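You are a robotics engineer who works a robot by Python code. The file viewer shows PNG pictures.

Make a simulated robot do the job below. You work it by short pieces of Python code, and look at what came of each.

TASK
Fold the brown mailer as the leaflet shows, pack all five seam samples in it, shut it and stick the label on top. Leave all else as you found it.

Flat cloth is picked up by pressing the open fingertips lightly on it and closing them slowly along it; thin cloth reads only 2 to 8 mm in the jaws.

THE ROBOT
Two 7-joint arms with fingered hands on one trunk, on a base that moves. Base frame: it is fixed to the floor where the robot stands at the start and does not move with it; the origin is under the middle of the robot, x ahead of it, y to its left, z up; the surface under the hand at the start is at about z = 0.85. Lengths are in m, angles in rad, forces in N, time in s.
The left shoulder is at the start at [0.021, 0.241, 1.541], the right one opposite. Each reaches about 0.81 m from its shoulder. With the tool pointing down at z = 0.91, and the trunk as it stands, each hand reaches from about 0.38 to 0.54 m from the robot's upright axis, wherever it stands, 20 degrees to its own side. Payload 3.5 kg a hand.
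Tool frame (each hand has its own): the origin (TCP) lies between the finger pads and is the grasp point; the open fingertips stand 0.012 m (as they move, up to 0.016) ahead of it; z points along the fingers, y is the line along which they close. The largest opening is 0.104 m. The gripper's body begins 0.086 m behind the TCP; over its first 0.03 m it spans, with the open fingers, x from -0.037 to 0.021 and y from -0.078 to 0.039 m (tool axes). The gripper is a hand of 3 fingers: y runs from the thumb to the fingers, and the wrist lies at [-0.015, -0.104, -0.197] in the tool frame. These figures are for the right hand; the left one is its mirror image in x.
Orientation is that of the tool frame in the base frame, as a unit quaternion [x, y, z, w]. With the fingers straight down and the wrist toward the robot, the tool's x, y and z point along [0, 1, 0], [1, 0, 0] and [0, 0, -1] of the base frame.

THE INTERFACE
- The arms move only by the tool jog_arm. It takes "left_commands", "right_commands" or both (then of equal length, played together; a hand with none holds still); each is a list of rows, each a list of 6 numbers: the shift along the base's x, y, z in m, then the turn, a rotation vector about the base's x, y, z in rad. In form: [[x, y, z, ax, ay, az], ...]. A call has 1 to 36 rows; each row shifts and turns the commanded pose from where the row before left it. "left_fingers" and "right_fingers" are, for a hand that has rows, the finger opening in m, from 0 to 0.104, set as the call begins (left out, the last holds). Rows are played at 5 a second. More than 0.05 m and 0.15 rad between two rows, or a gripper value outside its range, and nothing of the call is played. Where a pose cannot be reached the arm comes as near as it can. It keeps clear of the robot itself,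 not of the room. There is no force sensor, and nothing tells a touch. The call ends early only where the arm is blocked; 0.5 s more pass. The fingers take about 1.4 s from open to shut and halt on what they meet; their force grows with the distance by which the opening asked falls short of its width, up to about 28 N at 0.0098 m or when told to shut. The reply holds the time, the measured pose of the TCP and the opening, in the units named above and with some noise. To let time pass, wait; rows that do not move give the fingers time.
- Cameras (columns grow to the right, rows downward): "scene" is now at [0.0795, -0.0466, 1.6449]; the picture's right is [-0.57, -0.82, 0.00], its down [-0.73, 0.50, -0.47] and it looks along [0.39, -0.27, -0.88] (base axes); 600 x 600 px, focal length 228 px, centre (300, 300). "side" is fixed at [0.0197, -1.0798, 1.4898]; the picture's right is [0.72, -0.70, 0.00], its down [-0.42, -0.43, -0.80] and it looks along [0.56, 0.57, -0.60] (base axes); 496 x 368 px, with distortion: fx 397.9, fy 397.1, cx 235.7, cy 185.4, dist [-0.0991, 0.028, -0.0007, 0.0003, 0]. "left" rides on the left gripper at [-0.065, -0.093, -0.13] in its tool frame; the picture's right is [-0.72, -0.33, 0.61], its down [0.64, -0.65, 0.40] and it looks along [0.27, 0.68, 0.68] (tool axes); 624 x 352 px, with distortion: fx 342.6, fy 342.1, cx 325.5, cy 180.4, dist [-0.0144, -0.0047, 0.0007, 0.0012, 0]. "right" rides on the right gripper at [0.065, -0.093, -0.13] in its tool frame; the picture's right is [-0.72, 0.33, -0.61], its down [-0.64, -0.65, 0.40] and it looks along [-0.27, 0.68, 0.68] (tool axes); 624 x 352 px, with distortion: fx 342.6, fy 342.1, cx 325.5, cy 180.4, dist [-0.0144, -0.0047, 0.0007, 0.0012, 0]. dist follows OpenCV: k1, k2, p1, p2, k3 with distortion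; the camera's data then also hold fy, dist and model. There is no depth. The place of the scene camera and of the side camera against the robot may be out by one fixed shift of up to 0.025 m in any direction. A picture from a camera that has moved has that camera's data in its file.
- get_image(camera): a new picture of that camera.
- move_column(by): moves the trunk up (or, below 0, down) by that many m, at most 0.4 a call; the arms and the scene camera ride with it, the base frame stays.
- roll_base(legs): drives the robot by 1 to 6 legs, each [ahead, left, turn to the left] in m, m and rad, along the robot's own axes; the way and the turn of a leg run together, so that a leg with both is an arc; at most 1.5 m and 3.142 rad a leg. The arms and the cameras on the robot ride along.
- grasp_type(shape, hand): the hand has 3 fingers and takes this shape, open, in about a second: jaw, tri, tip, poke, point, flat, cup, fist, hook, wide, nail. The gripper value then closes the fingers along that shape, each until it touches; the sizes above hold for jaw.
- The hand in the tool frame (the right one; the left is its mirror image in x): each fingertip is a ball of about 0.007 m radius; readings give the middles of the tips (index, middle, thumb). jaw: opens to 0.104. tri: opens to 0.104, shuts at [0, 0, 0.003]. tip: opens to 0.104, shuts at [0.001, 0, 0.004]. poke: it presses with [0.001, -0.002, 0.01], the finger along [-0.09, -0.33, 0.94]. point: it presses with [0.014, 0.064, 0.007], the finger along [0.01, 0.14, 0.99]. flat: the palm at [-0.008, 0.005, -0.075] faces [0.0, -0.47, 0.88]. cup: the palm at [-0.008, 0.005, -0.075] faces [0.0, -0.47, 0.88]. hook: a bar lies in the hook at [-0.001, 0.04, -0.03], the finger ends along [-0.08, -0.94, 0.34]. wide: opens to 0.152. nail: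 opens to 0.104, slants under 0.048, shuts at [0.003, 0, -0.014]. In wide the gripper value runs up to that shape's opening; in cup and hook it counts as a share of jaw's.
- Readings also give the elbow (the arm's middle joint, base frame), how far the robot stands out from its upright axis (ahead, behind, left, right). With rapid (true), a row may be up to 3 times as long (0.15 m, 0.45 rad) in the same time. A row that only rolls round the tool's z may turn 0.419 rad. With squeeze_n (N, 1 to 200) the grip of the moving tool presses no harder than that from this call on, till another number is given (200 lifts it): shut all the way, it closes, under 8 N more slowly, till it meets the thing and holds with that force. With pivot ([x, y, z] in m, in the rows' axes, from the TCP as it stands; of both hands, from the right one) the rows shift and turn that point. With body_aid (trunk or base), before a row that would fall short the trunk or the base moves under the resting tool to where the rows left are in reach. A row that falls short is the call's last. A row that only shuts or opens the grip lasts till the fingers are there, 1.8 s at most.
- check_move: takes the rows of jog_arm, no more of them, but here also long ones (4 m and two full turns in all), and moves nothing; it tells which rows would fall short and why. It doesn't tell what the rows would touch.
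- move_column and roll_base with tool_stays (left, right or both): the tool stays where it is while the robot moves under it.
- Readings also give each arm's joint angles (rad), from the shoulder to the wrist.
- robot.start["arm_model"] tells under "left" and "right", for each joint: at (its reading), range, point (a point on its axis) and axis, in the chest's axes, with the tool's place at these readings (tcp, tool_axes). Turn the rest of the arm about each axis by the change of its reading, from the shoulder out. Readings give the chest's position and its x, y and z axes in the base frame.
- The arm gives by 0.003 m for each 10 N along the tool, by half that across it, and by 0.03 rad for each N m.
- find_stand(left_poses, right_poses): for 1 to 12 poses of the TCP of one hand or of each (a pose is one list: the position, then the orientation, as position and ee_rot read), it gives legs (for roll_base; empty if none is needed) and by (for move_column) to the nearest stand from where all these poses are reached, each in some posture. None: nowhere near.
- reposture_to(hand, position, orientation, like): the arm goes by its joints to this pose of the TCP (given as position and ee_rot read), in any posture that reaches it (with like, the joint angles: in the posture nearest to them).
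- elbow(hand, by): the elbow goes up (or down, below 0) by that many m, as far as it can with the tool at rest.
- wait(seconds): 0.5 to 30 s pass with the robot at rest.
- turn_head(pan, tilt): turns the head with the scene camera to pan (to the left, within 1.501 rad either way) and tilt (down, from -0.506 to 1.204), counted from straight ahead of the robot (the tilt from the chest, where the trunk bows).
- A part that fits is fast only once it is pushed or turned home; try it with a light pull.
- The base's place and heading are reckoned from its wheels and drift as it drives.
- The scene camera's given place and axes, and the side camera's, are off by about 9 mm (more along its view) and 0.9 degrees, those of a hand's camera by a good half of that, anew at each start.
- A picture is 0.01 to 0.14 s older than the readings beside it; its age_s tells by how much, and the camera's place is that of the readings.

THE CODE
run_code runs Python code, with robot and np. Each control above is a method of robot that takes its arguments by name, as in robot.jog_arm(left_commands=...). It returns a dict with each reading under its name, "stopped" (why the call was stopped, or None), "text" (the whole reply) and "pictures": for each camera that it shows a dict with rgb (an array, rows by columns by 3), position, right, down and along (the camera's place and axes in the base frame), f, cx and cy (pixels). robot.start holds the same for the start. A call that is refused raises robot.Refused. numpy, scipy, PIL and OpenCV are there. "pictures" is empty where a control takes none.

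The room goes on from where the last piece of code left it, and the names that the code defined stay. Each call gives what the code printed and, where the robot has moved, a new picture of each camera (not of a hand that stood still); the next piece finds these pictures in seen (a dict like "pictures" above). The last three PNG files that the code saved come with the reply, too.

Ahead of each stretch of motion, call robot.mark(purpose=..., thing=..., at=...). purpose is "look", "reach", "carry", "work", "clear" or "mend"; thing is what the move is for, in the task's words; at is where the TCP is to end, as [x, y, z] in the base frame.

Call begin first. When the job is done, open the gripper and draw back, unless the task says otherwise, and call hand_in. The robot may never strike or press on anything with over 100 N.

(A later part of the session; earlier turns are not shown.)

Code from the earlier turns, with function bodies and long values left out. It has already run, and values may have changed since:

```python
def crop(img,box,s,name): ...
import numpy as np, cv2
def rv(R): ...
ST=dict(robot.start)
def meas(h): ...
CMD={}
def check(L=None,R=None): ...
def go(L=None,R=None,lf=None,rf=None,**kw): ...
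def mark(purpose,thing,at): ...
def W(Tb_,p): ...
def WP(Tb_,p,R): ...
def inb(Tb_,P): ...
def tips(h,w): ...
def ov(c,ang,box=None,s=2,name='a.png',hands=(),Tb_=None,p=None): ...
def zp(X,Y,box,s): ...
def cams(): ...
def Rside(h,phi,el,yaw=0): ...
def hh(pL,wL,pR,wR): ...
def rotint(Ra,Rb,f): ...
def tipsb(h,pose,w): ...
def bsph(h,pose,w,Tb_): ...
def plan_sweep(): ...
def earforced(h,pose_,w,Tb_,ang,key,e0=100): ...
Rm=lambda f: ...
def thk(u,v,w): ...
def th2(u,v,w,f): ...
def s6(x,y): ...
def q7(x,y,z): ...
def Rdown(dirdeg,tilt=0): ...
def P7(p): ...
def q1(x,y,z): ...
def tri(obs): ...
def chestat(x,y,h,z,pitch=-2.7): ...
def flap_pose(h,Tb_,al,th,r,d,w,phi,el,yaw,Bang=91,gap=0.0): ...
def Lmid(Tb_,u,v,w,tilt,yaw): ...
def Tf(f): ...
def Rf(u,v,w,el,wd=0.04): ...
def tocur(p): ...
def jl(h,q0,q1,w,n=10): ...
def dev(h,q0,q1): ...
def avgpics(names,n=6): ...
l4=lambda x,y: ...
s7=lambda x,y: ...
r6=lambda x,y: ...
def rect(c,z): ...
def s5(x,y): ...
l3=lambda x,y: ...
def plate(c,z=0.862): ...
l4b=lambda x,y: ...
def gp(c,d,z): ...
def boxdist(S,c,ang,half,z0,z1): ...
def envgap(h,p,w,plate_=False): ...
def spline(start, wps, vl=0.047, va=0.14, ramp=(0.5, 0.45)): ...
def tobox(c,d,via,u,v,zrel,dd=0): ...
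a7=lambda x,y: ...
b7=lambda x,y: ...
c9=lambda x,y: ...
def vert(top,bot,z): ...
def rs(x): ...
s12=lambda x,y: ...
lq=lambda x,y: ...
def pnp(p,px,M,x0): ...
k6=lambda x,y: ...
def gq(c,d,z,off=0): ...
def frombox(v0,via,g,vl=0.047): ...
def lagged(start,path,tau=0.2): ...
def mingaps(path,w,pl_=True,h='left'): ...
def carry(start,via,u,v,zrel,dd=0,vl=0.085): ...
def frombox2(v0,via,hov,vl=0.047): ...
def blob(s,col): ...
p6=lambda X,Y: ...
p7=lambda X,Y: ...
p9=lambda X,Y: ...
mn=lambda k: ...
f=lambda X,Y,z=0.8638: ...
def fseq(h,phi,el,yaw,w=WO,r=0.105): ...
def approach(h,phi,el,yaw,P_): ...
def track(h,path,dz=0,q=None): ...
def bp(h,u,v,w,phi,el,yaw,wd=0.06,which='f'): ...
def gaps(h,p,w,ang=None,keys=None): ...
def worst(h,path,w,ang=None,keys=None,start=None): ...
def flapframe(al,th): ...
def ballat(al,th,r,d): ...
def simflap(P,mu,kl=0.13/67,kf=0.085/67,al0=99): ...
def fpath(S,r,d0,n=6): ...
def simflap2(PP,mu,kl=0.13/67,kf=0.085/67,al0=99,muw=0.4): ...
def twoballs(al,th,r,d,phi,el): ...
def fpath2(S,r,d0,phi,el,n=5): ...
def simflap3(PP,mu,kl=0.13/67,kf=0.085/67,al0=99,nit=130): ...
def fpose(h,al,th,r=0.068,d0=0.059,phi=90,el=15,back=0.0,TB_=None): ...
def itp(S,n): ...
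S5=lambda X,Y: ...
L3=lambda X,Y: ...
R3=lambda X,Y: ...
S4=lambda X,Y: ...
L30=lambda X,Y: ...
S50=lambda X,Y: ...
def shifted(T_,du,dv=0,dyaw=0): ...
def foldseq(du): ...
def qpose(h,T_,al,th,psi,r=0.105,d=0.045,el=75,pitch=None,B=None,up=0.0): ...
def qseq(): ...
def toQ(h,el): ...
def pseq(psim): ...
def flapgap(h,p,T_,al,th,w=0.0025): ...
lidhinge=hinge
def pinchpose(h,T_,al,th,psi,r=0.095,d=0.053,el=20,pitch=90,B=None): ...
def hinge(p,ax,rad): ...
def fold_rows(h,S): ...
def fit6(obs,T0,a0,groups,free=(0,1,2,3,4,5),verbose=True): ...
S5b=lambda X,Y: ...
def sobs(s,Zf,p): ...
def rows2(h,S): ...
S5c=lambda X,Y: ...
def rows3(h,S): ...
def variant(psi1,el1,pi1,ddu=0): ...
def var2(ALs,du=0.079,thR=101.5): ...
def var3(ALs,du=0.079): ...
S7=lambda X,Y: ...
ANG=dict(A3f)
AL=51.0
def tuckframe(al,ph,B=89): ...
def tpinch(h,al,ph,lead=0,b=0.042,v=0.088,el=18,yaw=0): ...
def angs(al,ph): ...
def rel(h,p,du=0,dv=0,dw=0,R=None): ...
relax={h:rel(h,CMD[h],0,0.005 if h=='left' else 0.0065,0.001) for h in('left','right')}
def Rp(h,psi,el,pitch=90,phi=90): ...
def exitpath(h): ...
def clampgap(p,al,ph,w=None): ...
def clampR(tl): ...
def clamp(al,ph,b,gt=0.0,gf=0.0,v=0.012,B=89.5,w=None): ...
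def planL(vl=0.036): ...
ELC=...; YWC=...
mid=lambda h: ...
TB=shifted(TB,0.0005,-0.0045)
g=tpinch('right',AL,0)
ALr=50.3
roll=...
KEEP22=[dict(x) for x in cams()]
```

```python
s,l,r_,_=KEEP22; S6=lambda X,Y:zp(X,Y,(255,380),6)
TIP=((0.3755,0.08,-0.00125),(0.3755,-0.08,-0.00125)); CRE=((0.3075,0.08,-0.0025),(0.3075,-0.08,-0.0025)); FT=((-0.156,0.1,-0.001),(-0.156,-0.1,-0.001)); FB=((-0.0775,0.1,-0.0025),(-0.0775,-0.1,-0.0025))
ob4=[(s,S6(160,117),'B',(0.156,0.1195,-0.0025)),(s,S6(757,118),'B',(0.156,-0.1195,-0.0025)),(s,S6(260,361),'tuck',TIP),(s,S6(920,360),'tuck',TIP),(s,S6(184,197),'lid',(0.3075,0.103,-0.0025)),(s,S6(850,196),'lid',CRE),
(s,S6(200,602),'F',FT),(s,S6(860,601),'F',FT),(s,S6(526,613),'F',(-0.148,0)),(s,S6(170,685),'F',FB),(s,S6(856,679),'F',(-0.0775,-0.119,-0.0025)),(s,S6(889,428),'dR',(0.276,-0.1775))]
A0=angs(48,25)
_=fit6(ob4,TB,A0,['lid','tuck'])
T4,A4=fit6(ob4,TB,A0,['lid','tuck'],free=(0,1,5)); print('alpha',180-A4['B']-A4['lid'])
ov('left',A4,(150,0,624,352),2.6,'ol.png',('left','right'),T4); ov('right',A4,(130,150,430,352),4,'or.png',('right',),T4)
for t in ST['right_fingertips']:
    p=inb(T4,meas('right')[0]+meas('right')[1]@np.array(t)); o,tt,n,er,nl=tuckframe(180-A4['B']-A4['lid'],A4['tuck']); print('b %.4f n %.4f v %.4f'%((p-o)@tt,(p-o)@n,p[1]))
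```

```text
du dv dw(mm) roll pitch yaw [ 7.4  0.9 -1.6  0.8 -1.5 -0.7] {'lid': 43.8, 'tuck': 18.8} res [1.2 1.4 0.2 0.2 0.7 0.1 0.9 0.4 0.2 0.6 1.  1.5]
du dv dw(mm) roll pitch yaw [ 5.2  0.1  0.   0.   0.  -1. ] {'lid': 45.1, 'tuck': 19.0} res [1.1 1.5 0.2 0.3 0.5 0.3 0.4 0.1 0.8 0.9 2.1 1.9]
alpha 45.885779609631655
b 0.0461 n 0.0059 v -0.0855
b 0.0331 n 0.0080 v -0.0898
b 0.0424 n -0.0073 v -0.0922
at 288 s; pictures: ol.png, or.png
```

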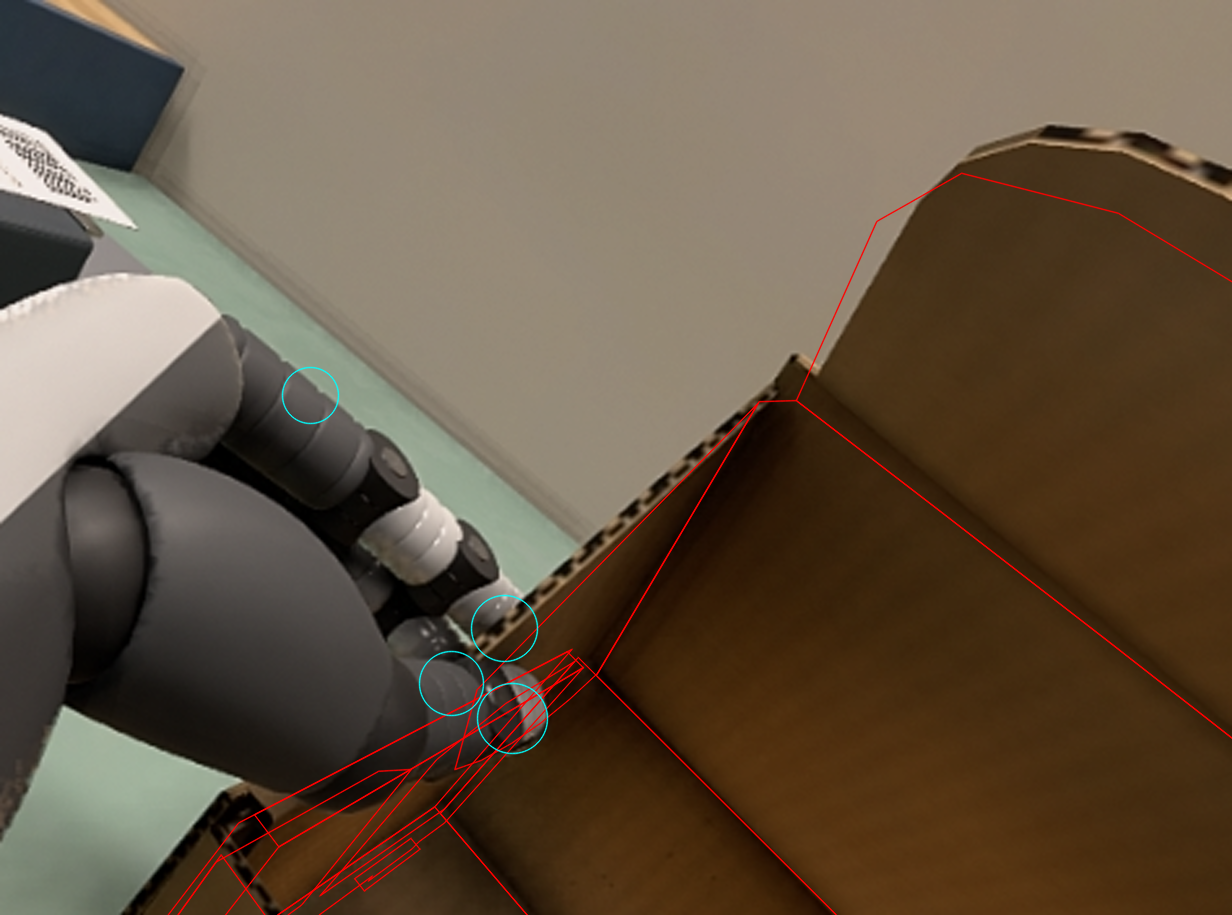

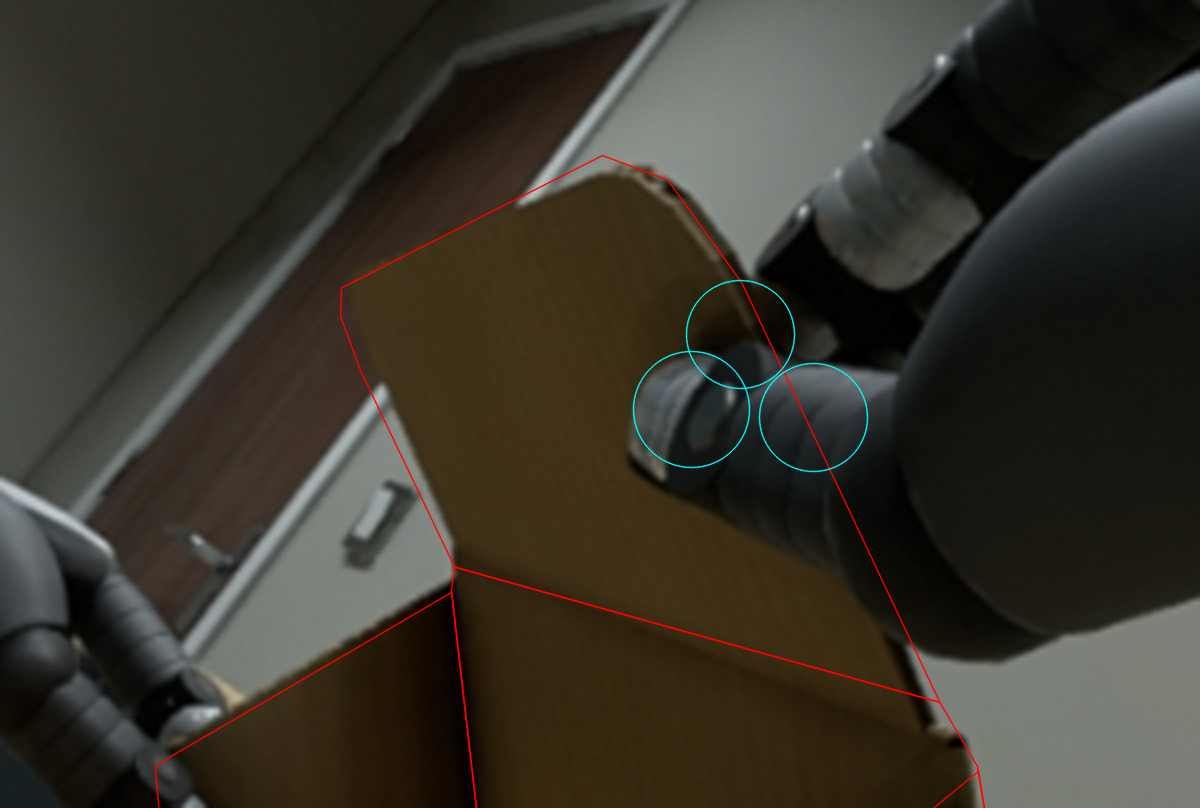

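```python
TB=T4.copy(); ANG=dict(A4)
def tp2(al,ph,lead,load=1.0):
    p=tpinch('right',al,ph,lead,b=0.042,v=0.089,el=18); return (p[0]+TB[:3,:3]@[0.0015*load,0,-0.003*load],p[1])
print(inb(TB,CMD['right'][0]).round(4))
RS=[(46.5,27,26),(47,35,25),(47.5,43,23),(48,51,21),(48,59,18),(48,66,15),(48,72,12),(48,75,11)]
roll2=[tp2(*x) for x in RS]
print([inb(TB,p[0]).round(4) for p in roll2],[round(np.linalg.norm(rv(b[1]@a[1].T)),3) for a,b in zip([CMD['right']]+roll2,roll2)])
for (al,ph,_),p in zip(RS,roll2):
    b_=bsph('right',p,0.002,TB); G=gaps('right',p,0.002,angs(al,ph)); G.pop('tuck'); print(ph,min((int(v*1000),k) for k,v in G.items()),'minw %.3f'%(b_[:,2]-b_[:,3]).min(),'Lgap',int(1000*gaps('left',CMD['left'],0.002,angs(al,ph))['tuck']),end=' | ')
print(); print(check(R=roll2))
```

```text
[-0.0625 -0.0919  0.2031]
[array([-0.0626, -0.0917,  0.2028]), array([-0.0635, -0.0917,  0.1984]), array([-0.0637, -0.0917,  0.1939]), array([-0.0632, -0.0918,  0.1892]), array([-0.0628, -0.0918,  0.1833]), array([-0.0618, -0.0918,  0.1782]), array([-0.0604, -0.0918,  0.174 ]), array([-0.0596, -0.0918,  0.172 ])] [np.float64(0.097), np.float64(0.113), np.float64(0.096), np.float64(0.096), np.float64(0.087), np.float64(0.07), np.float64(0.052), np.float64(0.035)]
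27 (26, 'lid') minw 0.112 Lgap 63 | 35 (24, 'dR') minw 0.111 Lgap 63 | 43 (20, 'dR') minw 0.104 Lgap 56 | 51 (17, 'dR') minw 0.096 Lgap 49 | 59 (12, 'dR') minw 0.089 Lgap 41 | 66 (8, 'dR') minw 0.083 Lgap 35 | 72 (4, 'dR') minw 0.079 Lgap 30 | 75 (2, 'dR') minw 0.077 Lgap 28 | 
check(8 rows/1): every row is in reach
True
at 288 s; pictures: scene, side
```

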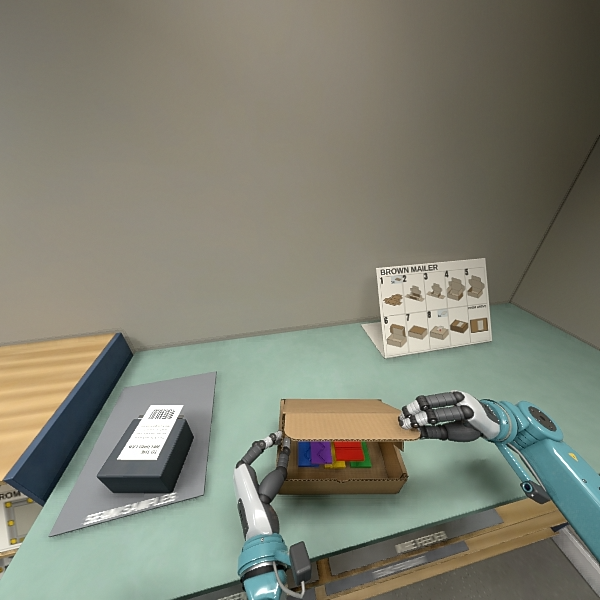

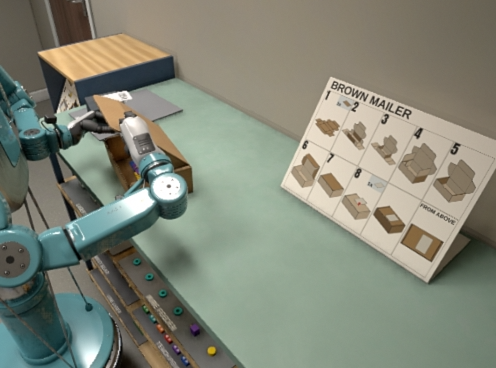

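```python
print(go(R=roll2[:5]))
avgpics(['scene','left','right','side'],2); KEEP23=[dict(x) for x in cams()]
ov('scene',angs(48,59),(255,380,455,520),6,'o.png',('left','right'),TB); crop(KEEP23[0]['rgb'],(255,380,455,520),6,'s.png'); ov('left',angs(48,59),(150,0,624,352),2.6,'ol.png',('left',),TB)
```

```text
r P [ 0.3746 -0.3627  1.0367] err mm [-0.9 -0.   0.9] rot [ 0.01   0.004 -0.002] w 0.0019 q [ 0.38  0.48 -0.13  1.41 -0.78  1.79  1.24] 
    tips [[0.0043, 0.0063, 0.0046], [-0.0107, 0.0002, 0.0012], [0.0024, -0.0084, 0.002]]
 t 289.0 chest z 1.2655 stopped None {"right joints allow a turn about the tool's z of": [2.094, -4.363]}
True
at 289 s; pictures: scene, right, side, o.png, s.png, ol.png
```

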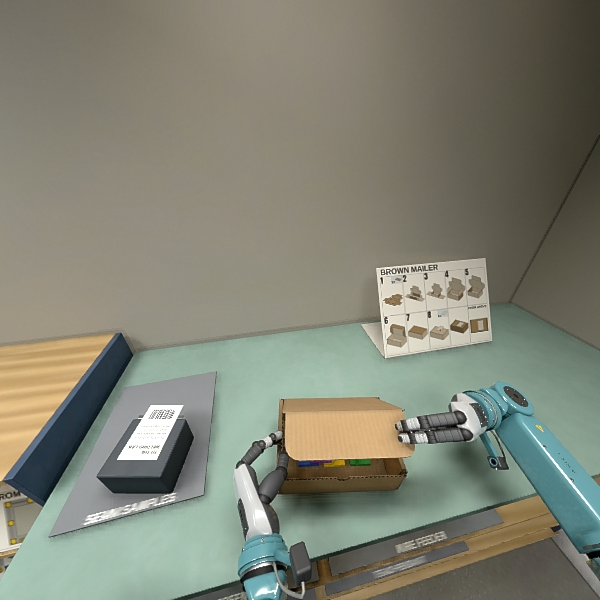

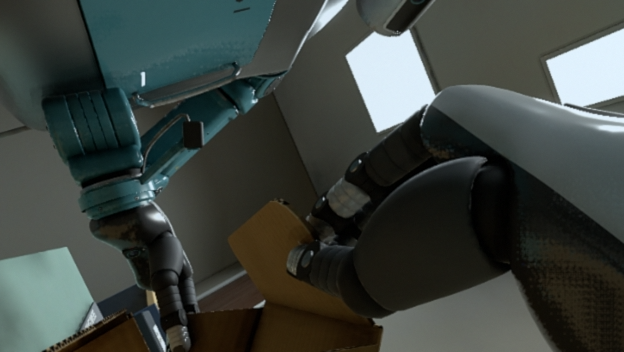

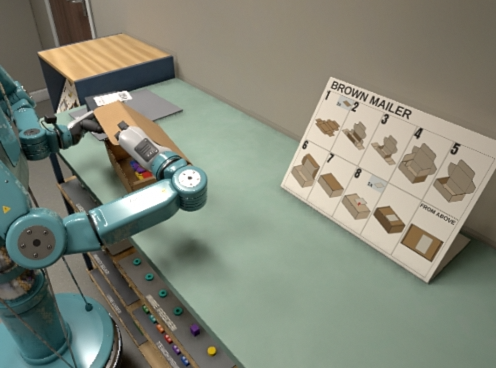

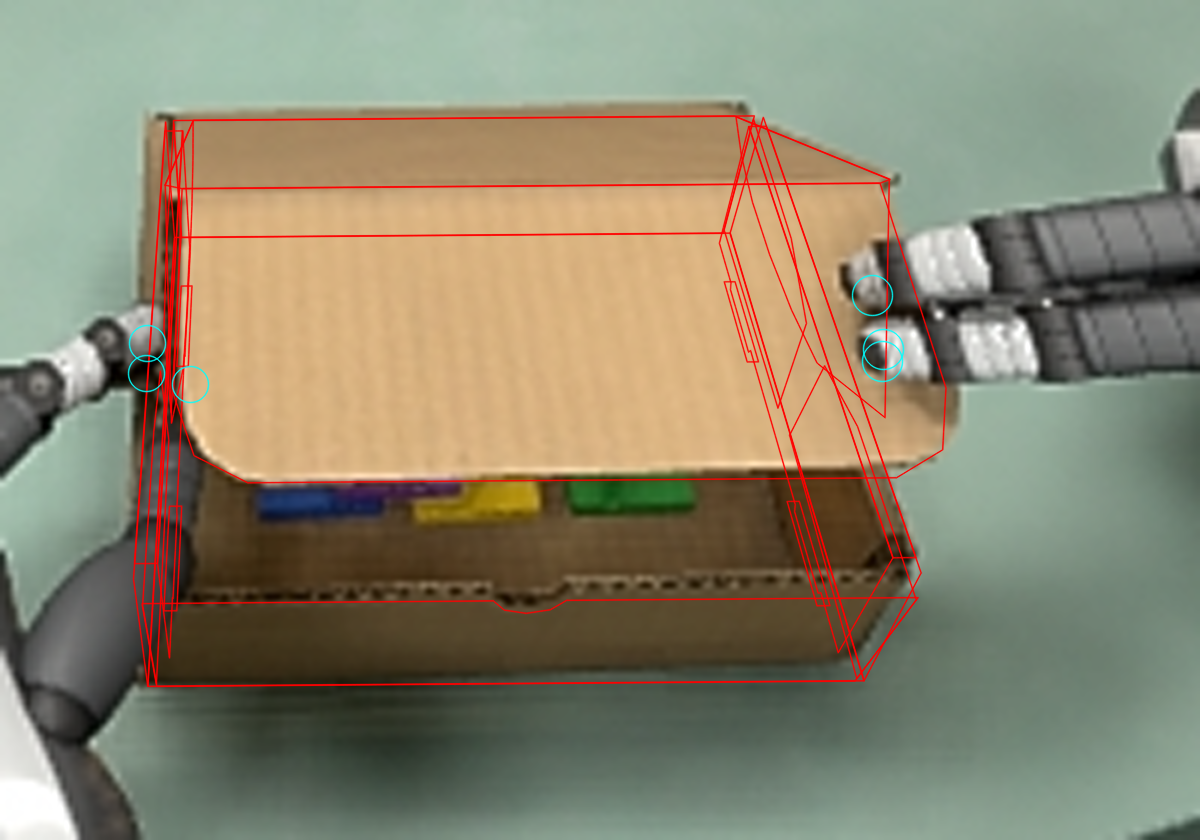

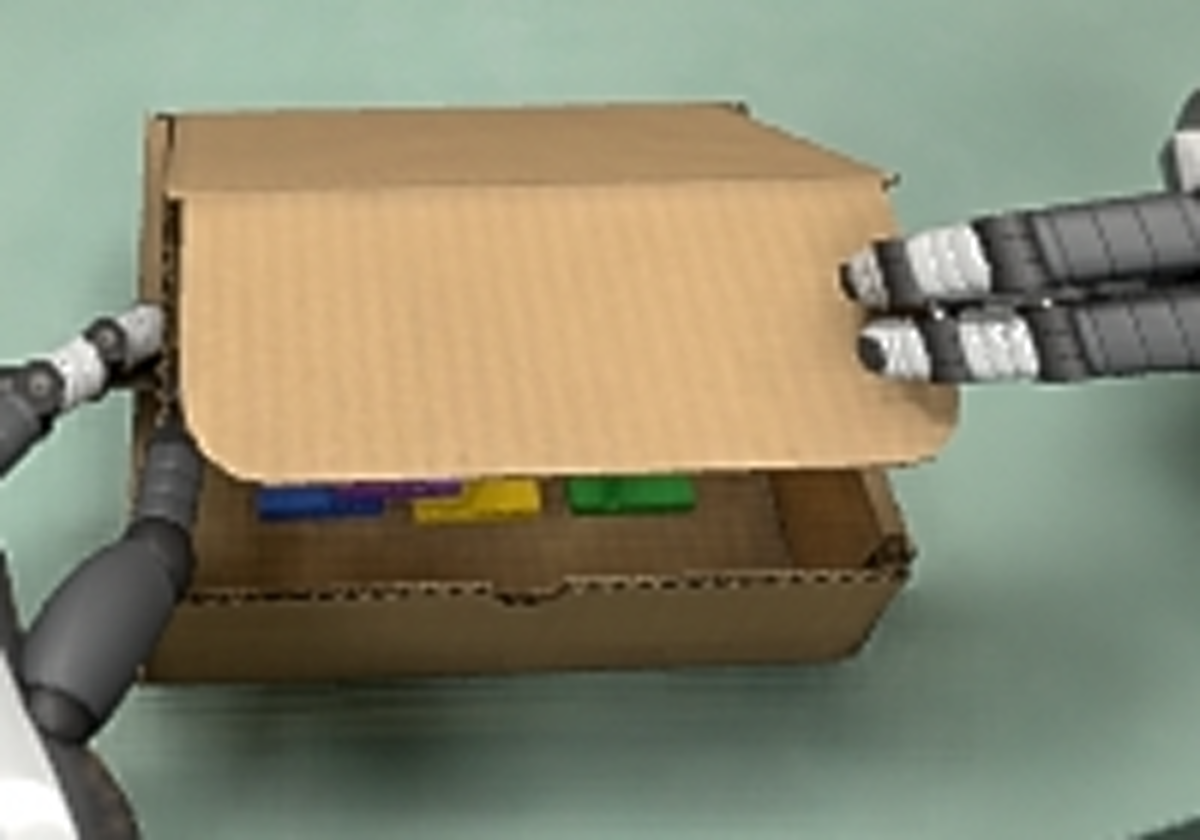

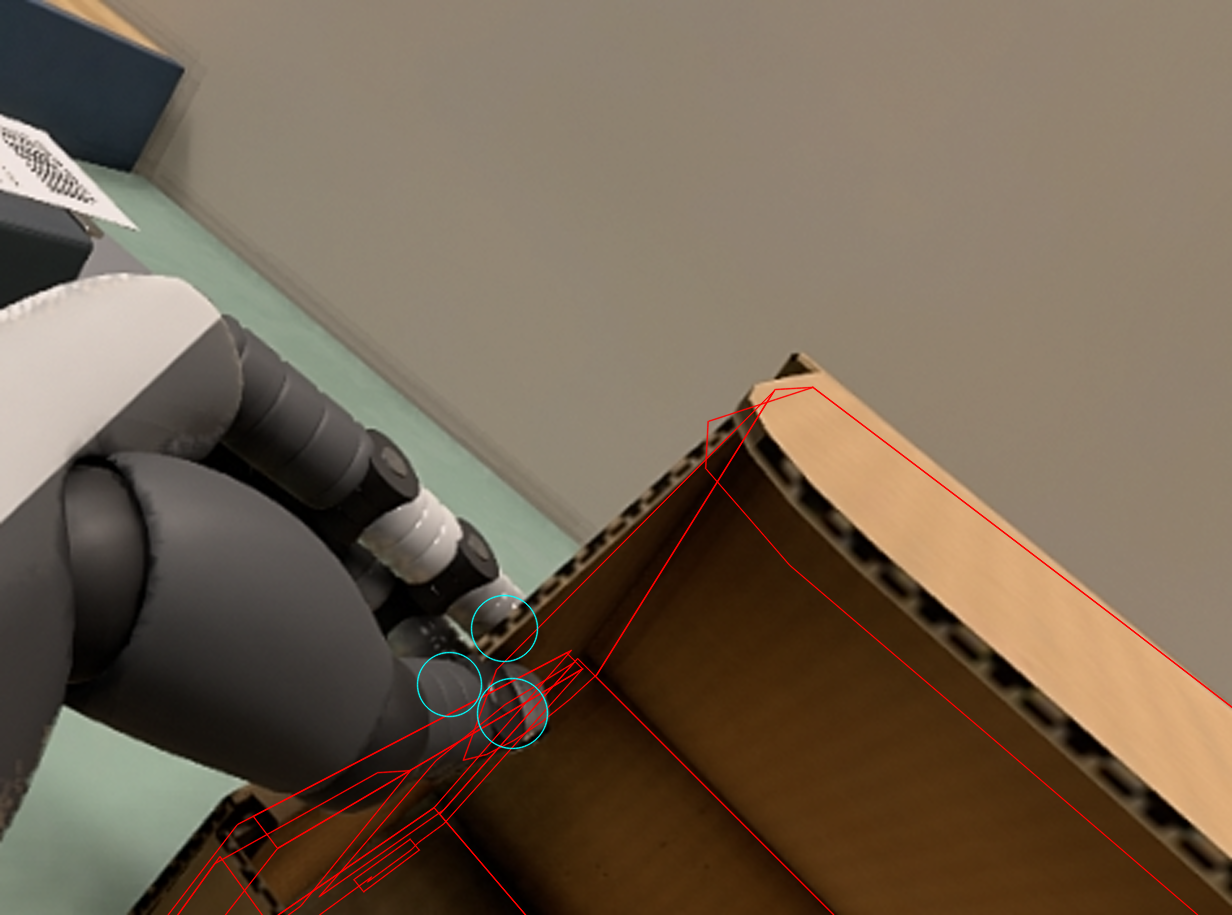

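```python
s=KEEP23[0]
def obsT(s,p,Zf=S6):
    o=[('B',(0.156,0.1195,-0.0025)),('B',(0.156,-0.1195,-0.0025)),('tuck',((0.3755,0.08,-0.0025),(0.3755,-0.08,-0.0025))),('tuck',((0.3755,0.08,-0.0025),(0.3755,-0.08,-0.0025))),('lid',(0.3075,0.103,-0.0015)),('lid',(0.3075,-0.103,-0.0015)),('F',FT),('F',FT),('F',(-0.148,0)),('F',FB),('F',(-0.0775,-0.119,-0.0025))]
    return [(s,Zf(*q),*k) for q,k in zip(p,o) if q is not None]
ob5=obsT(s,[(153,115),(746,103),(270,481),(890,465),(183,195),(882,178),(200,598),(860,578),(528,602),(170,683),(846,658)])
T56,A56=fit6(ob5,TB,angs(48,55),['lid','tuck'])
T5,A5=fit6(ob5,TB,angs(48,55),['lid','tuck'],free=(0,1,5)); al5=180-A5['B']-A5['lid']; print('alpha',al5)
TB=T5.copy(); ANG=dict(A5)
for t in ST['right_fingertips']:
    p=inb(TB,meas('right')[0]+meas('right')[1]@np.array(t)); o,tt,n,er,nl=tuckframe(al5,A5['tuck']); print('b %.4f n %.4f v %.4f'%((p-o)@tt,(p-o)@n,p[1]))
print(inb(TB,CMD['right'][0]).round(4),[inb(TB,tp2(47,ph,10,0.5)[0]).round(4) for ph in (55,62,69,75)])
```

```text
du dv dw(mm) roll pitch yaw [ 6.   3.1 -1.6  1.2 -1.7  1.7] {'lid': 43.4, 'tuck': 71.4} res [1.1 1.1 0.1 0.3 0.7 0.8 0.9 0.6 0.5 0.4 0.7]
du dv dw(mm) roll pitch yaw [3.7 1.3 0.  0.  0.  1.3] {'lid': 45.0, 'tuck': 71.5} res [1.  1.1 0.1 0.3 0.8 1.8 0.3 0.  1.2 0.7 2.6]
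alpha 46.00218510579848
b 0.0458 n 0.0211 v -0.0863
b 0.0301 n 0.0167 v -0.0893
b 0.0426 n 0.0078 v -0.0926
[-0.0685 -0.0916  0.1833] [array([-0.0654, -0.0917,  0.1853]), array([-0.0648, -0.0918,  0.1802]), array([-0.0635, -0.0918,  0.1752]), array([-0.0619, -0.0918,  0.171 ])]
at 289 s; pictures: none, as the robot has not moved
```

```python
ANG['tuck']=55
roll3=[tp2(46.5,61,17,0.4),tp2(46.5,67,15,0.4),tp2(46.5,72,13,0.4),tp2(46.5,74,12,0.4)]
if check(R=roll3):
    print(go(R=roll3))
    avgpics(['scene','left','right','side'],2); KEEP24=[dict(x) for x in cams()]
    ov('scene',angs(46.5,74),(255,380,455,520),6,'o.png',('left','right'),TB); ov('left',angs(46.5,74),(150,0,624,352),2.6,'ol.png',('left',),TB); ov('right',angs(46.5,74),(100,150,430,352),3.5,'or.png',('right',),TB)
```

```text
check(4 rows/1): every row is in reach
 r P [ 0.3812 -0.3633  1.0243] err mm [0.6 0.9 1.1] rot [ 0.011  0.009 -0.003] w 0.0020 q [ 0.5   0.52 -0.29  1.29 -0.76  1.87  1.  ] 
    tips [[0.0075, 0.0046, 0.003], [-0.0109, 0.003, 0.0019], [-0.0018, -0.0089, 0.002]]
 t 290.4 chest z 1.2653 stopped None {"right joints allow a turn about the tool's z of": [2.269, -4.189]}
True
at 290 s; pictures: scene, right, side, o.png, ol.png, or.png
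```

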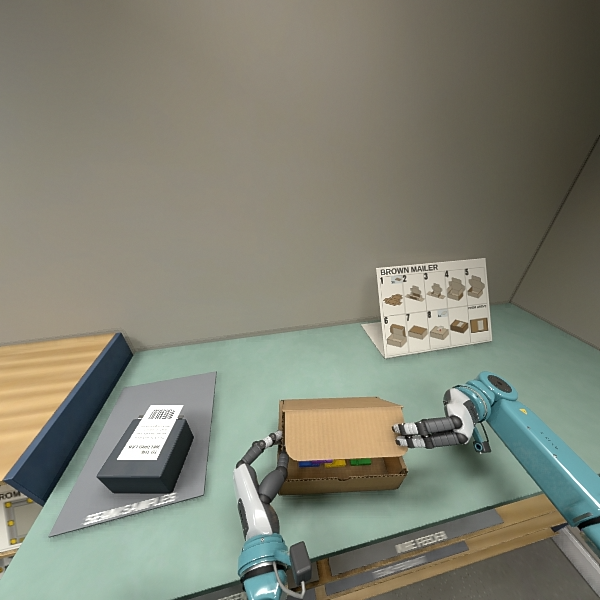

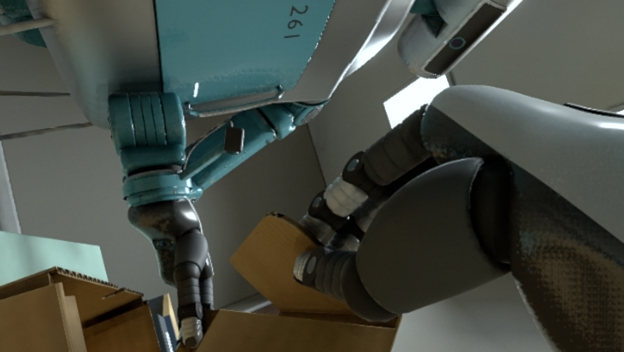

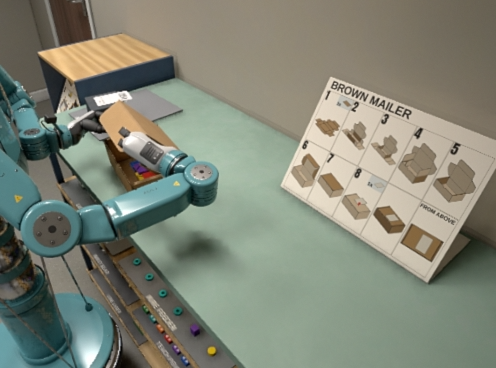

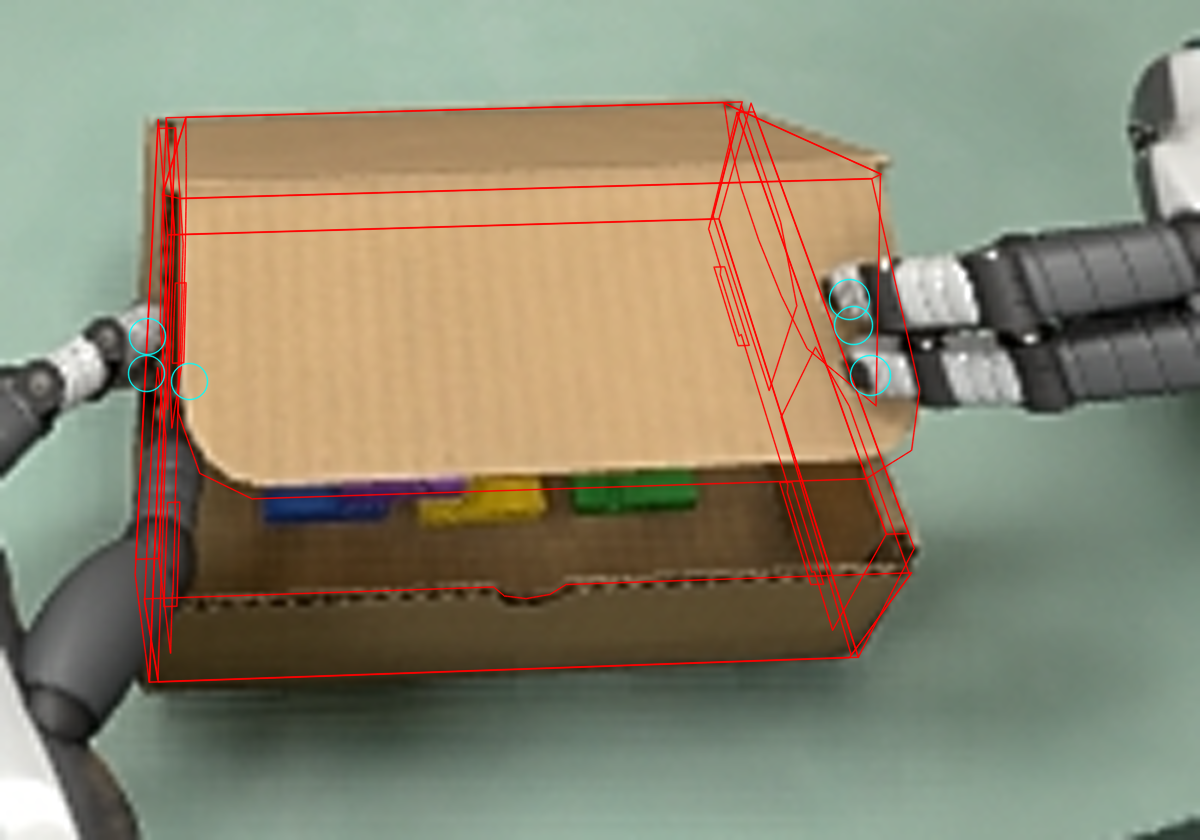

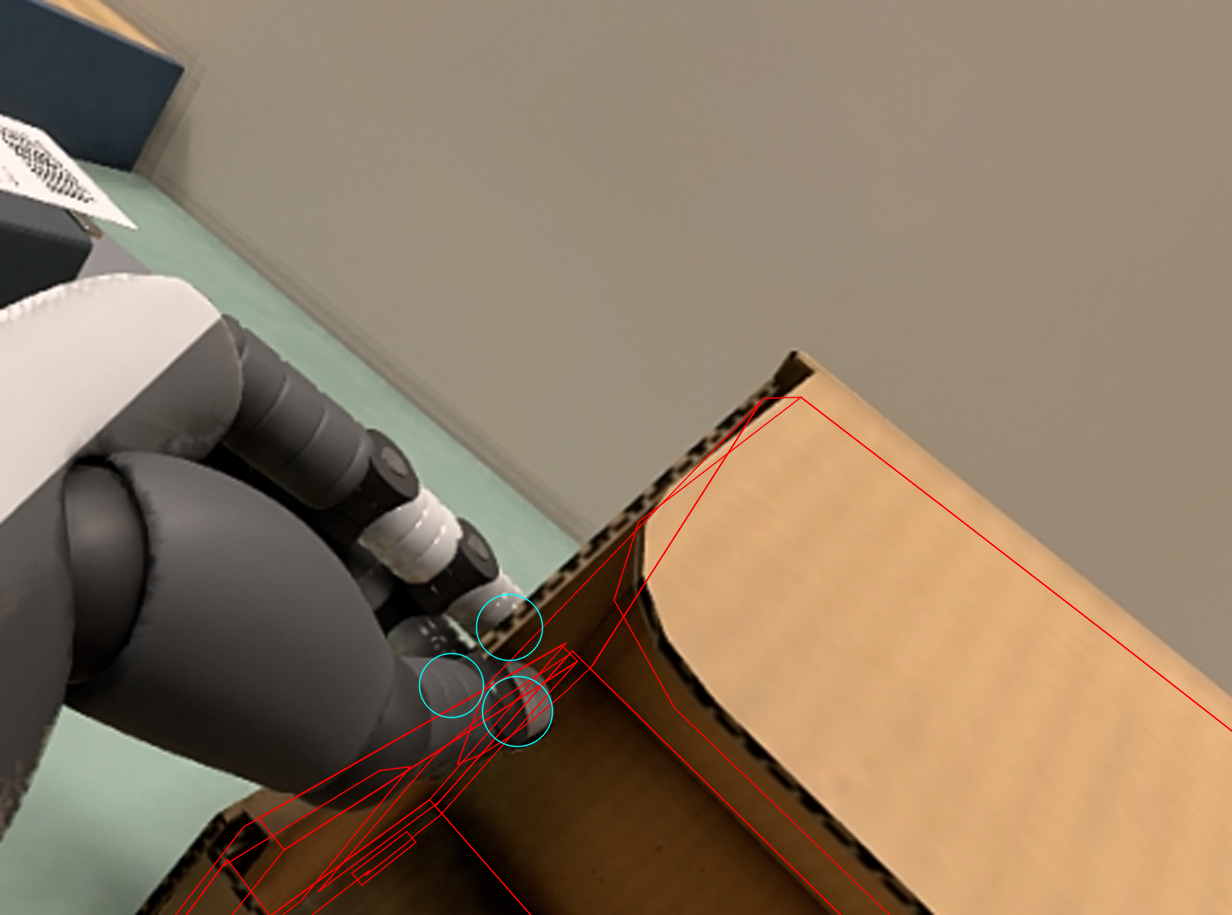

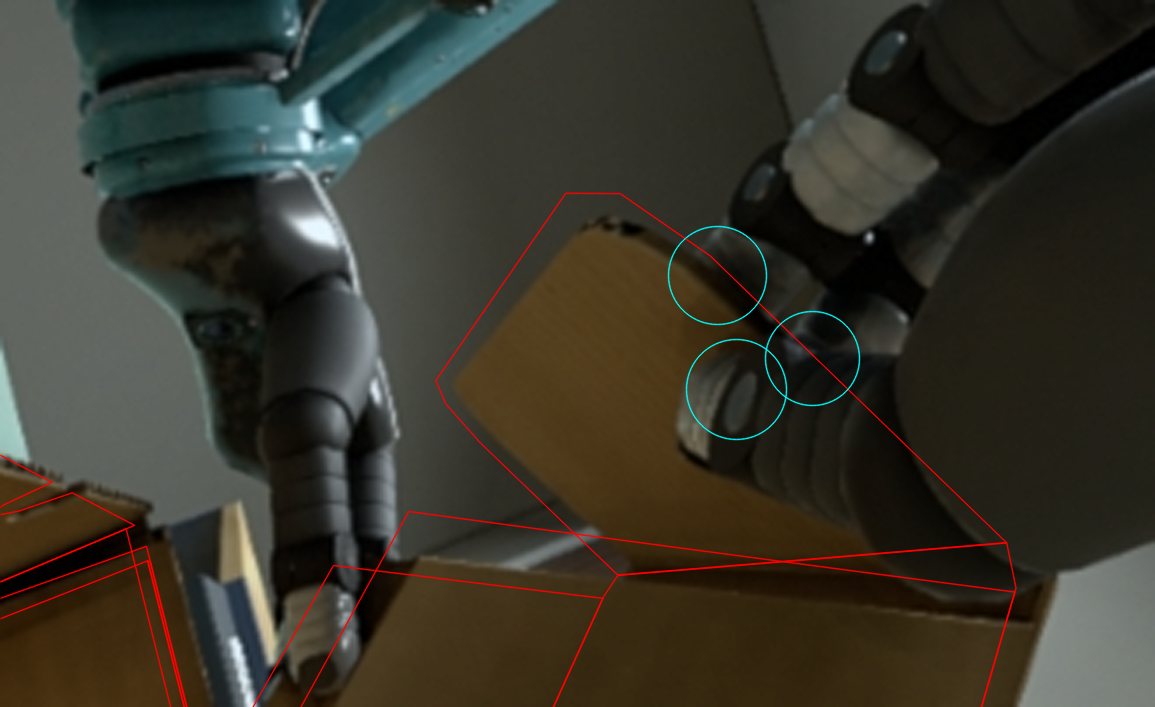

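```python
AL=48.8; ANG=angs(AL,78)
relax['left']=CMD['left']
CS=[(AL,78,0.05,0.012,0.012),(AL,79,0.05,0,0.004),(48,85,0.049,0,0.001),(46.5,92,0.048,0,0),(44.5,100,0.047,0,0),(42,106,0.046,0,0),(36,106,0.046,0,0),(30,106,0.046,0,0),(25,106,0.046,0,0),(21.5,106,0.046,0,0)]
def planL(vl=0.036):
    c0=clamp(*CS[0])
    wl=exitpath('left')+[rel('left',c0,-0.03,0.145,-0.015,Rside('left',93,26,-10)),rel('left',c0,-0.010,0.11,0.035,Rside('left',90,ELC-14,YWC*0.6)),rel('left',c0,-0.004,0.035,0.026),c0]
    return [relax['left']]+spline(relax['left'],wl,vl=vl,va=0.14,ramp=(0.4,0.45))
for WC,ELC,YWC in [(0.07,50,15),(0.07,50,22),(0.07,45,20),(0.07,50,30)]:
  print(WC,ELC,YWC)
  for c_ in [CS[i] for i in (0,5,9)]:
    try: p=clamp(*c_); print('  ',c_[:2],clamp.info,clampgap(p,*c_[:2]),int(1000*hh(p,WC,CMD['right'],0.002)))
    except ValueError: print('  ',c_[:2],'none')
  pL=planL()
  print(len(pL),worst('left',pL[1:],WC),[min((int(v*1000),k) for k,v in gaps('left',p,WC).items()) for i,p in enumerate(pL[:7])])
  print(check(L=pL+[clamp(*c_) for c_ in CS[1:]]))
```

```text
0.07 50 15
   (48.8, 78) (7.6, 0.13) {'lid': 23, 'tuck': 20, 'F': 102, 'tL': 140} 81
   (42, 106) (5.4, 0.085) {'lid': 9, 'tuck': 4, 'F': 61, 'tL': 108} 88
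   (21.5, 106) (25.9, 0.085) {'lid': 9, 'tuck': 4, 'F': 6, 'tL': 71} 83
16 {'F': 25, 'lid': 14, 'tuck': 15, 'sL': 33, 'tL': 33, 'iL': 33, 'dL': 19} [(24, 'dL'), (25, 'F'), (25, 'F'), (29, 'F'), (36, 'F'), (42, 'tuck'), (38, 'tuck')]
check(25 rows/1): left hand would fall short: row 14 (row 14: joint 3, 5 at its end (1 is at the shoulder); short by 0.011 m and 0.052 rad; another posture of the arm reaches the last pose; with body_aid the robot looks for a place from which the rows are in reach)
False
0.07 50 22
   (48.8, 78) (9.9, 0.134) {'lid': 21, 'tuck': 20, 'F': 102, 'tL': 140} 72
   (42, 106) (7.1, 0.088) {'lid': 8, 'tuck': 4, 'F': 61, 'tL': 108} 81
   (21.5, 106) (27.6, 0.088) {'lid': 7, 'tuck': 3, 'F': 6, 'tL': 74} 73
17 {'F': 25, 'lid': 14, 'tuck': 15, 'sL': 33, 'tL': 33, 'iL': 33, 'dL': 15} [(24, 'dL'), (25, 'F'), (25, 'F'), (29, 'F'), (36, 'F'), (42, 'tuck'), (37, 'tuck')]
check(26 rows/1): every row is in reach
True
0.07 45 20
   (48.8, 78) (9.7, 0.133) {'lid': 22, 'tuck': 19, 'F': 102, 'tL': 140} 75
   (42, 106) (7.1, 0.088) {'lid': 5, 'tuck': 3, 'F': 61, 'tL': 107} 84
   (21.5, 106) (27.6, 0.088) {'lid': 4, 'tuck': 3, 'F': 6, 'tL': 65} 75
17 {'F': 25, 'lid': 14, 'tuck': 15, 'sL': 33, 'tL': 33, 'iL': 33, 'dL': 15} [(24, 'dL'), (25, 'F'), (25, 'F'), (28, 'F'), (35, 'F'), (43, 'tuck'), (38, 'tuck')]
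check(26 rows/1): every row is in reach
True
0.07 50 30
   (48.8, 78) (16.4, 0.143) {'lid': 21, 'tuck': 20, 'F': 102, 'tL': 140} 62
   (42, 106) (10.4, 0.094) {'lid': 7, 'tuck': 3, 'F': 61, 'tL': 109} 69
   (21.5, 106) (30.9, 0.094) {'lid': 7, 'tuck': 3, 'F': 6, 'tL': 78} 60
19 {'F': 25, 'lid': 13, 'tuck': 14, 'sL': 33, 'tL': 33, 'iL': 33, 'dL': 14} [(24, 'dL'), (25, 'F'), (25, 'F'), (28, 'F'), (35, 'F'), (43, 'tuck'), (37, 'tuck')]
check(28 rows/1): every row is in reach
True
at 290 s; pictures: scene, side
```

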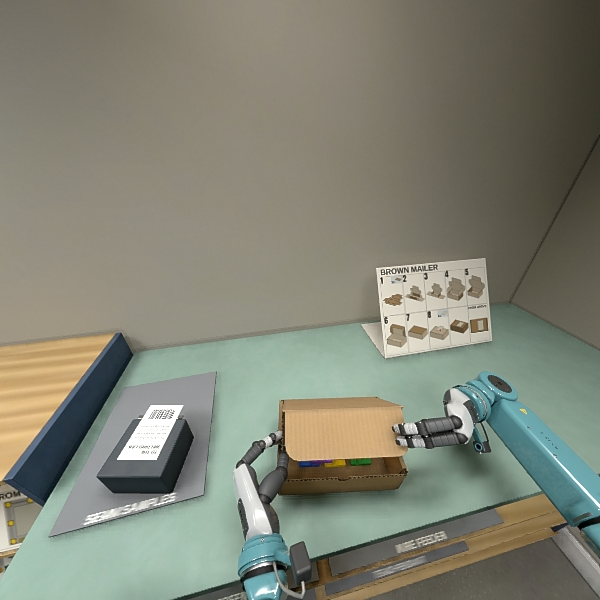

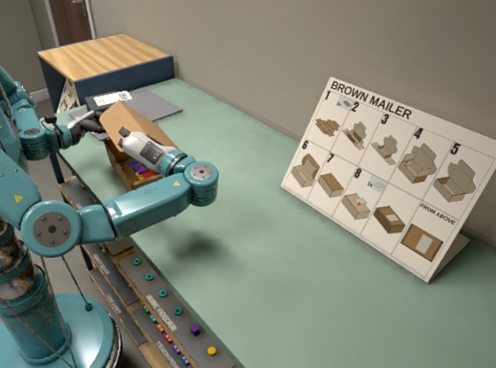

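```python
WC,ELC,YWC=0.07,50,24
pL=planL()
def presspose(al,tl,rf=0.088,pen=0.0,vf=None,B=89.5):
    t3=np.array(tips('left',WC)); R=clampR(tl); o,t,n,er,nl=tuckframe(al,90,B)
    c=clamp(*CS[-1]); vf=tipsb('left',c,WC)[1,1] if vf is None else vf
    pm=lidhinge(B)+rf*er+(0.0095-pen)*nl+[0,vf,0]
    return WP(TB,pm-R@t3[1]+[0,0,0.0015],R)
PS=[(17,21),(12,14),(7,7),(3,1),(0,-3)]
pp_=[presspose(*x) for x in PS]
print(tipsb('left',clamp(*CS[-1]),WC).round(4),clamp.info)
for x,p in zip(PS,pp_): print(x,tipsb('left',p,WC)[2].round(4),clampgap(p,x[0],88))
labp=(np.array([0.612,0.071,0.93]),Rdown(-106))
tolab=[rel('left',pp_[-1],0,0.03,0.06),(np.array([0.55,-0.08,1.02]),rotint(pp_[-1][1],labp[1],0.5)),(labp[0]+[0,0,0.06],labp[1]),labp,(labp[0]+[0,0,0.06],labp[1]),(W(TB,[0.03,-0.02,0.15]),Rdown(-104)),(W(TB,[0.03,-0.02,0.09]),Rdown(-104))]
print(check(L=pL[1:]+[clamp(*CS[i]) for i in (1,3,5,7,9)]+[pp_[1],pp_[4]]+tolab))
```

```text
[[-0.0116 -0.0274  0.1288]
 [-0.0018 -0.0155  0.1217]
 [-0.0767  0.012   0.0904]] (28.2, 0.09)
(17, 21) [-0.0815  0.012   0.0932] {'lid': 5, 'tuck': -1, 'F': 7, 'tL': 78}
(12, 14) [-0.0862  0.012   0.0956] {'lid': 6, 'tuck': 5, 'F': 9, 'tL': 80}
(7, 7) [-0.0892  0.012   0.0981] {'lid': 9, 'tuck': 9, 'F': 12, 'tL': 81}
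(3, 1) [-0.0901  0.012   0.1005] {'lid': 9, 'tuck': 17, 'F': 15, 'tL': 81}
(0, -3) [-0.0901  0.012   0.1016] {'lid': 8, 'tuck': 24, 'F': 16, 'tL': 80}
check(30 rows/1): every row is in reach
True
at 290 s; pictures: scene, side
```

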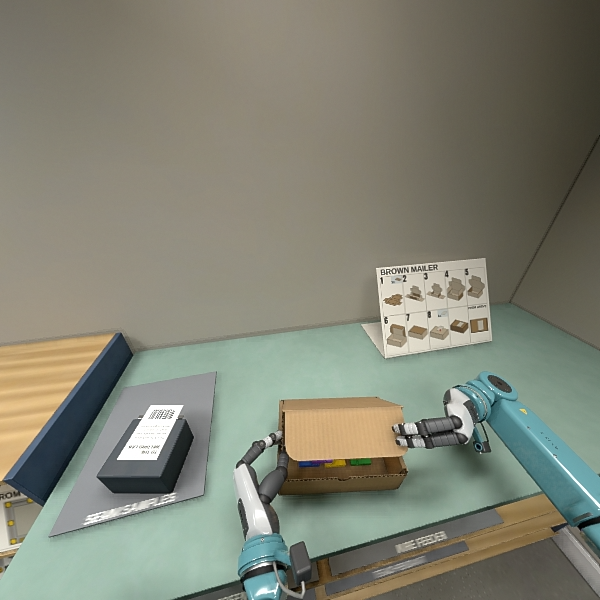

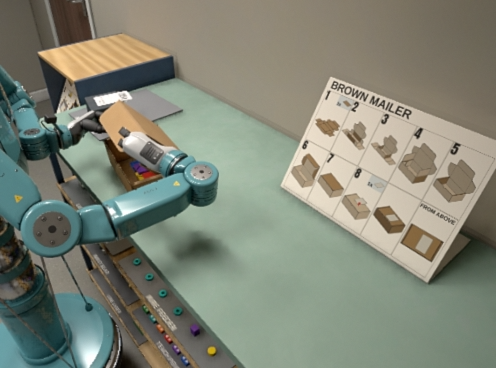

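```python
gL=worst('left',pL[1:],WC); print(gL)
if min(gL.values())>=12 and check(L=pL):
    mark('reach','lid and tuck flap of the mailer',pL[-1][0])
    print(go(L=pL,lf=WC,squeeze_n=28))
    avgpics(['scene','left','right','side'],2); KEEP25=[dict(x) for x in cams()]
    ov('scene',ANG,(255,380,455,520),6,'o.png',('left','right'),TB); ov('left',ANG,(0,0,624,352),2,'ol.png',('left',),TB); ov('right',ANG,(0,100,430,352),3,'or.png',('right','left'),TB)
```

```text
{'F': 25, 'lid': 14, 'tuck': 15, 'sL': 33, 'tL': 33, 'iL': 33, 'dL': 15}
check(17 rows/1): every row is in reach
 l P [ 0.4275 -0.2863  1.0485] err mm [-0.5 -1.  -2.2] rot [ 0.005  0.002 -0.001] w 0.0686 q [ 2.22  0.09 -2.51  2.11  2.86  0.59  0.13] 
    tips [[-0.0058, 0.042, 0.0043], [0.0109, 0.0421, 0.0047], [0.0001, -0.0428, 0.0023]]
 t 295.9 chest z 1.2685 stopped None {"left joints allow a turn about the tool's z of": [0.524, 0.0]}
True
at 296 s; pictures: scene, left, side, o.png, ol.png, or.png
```

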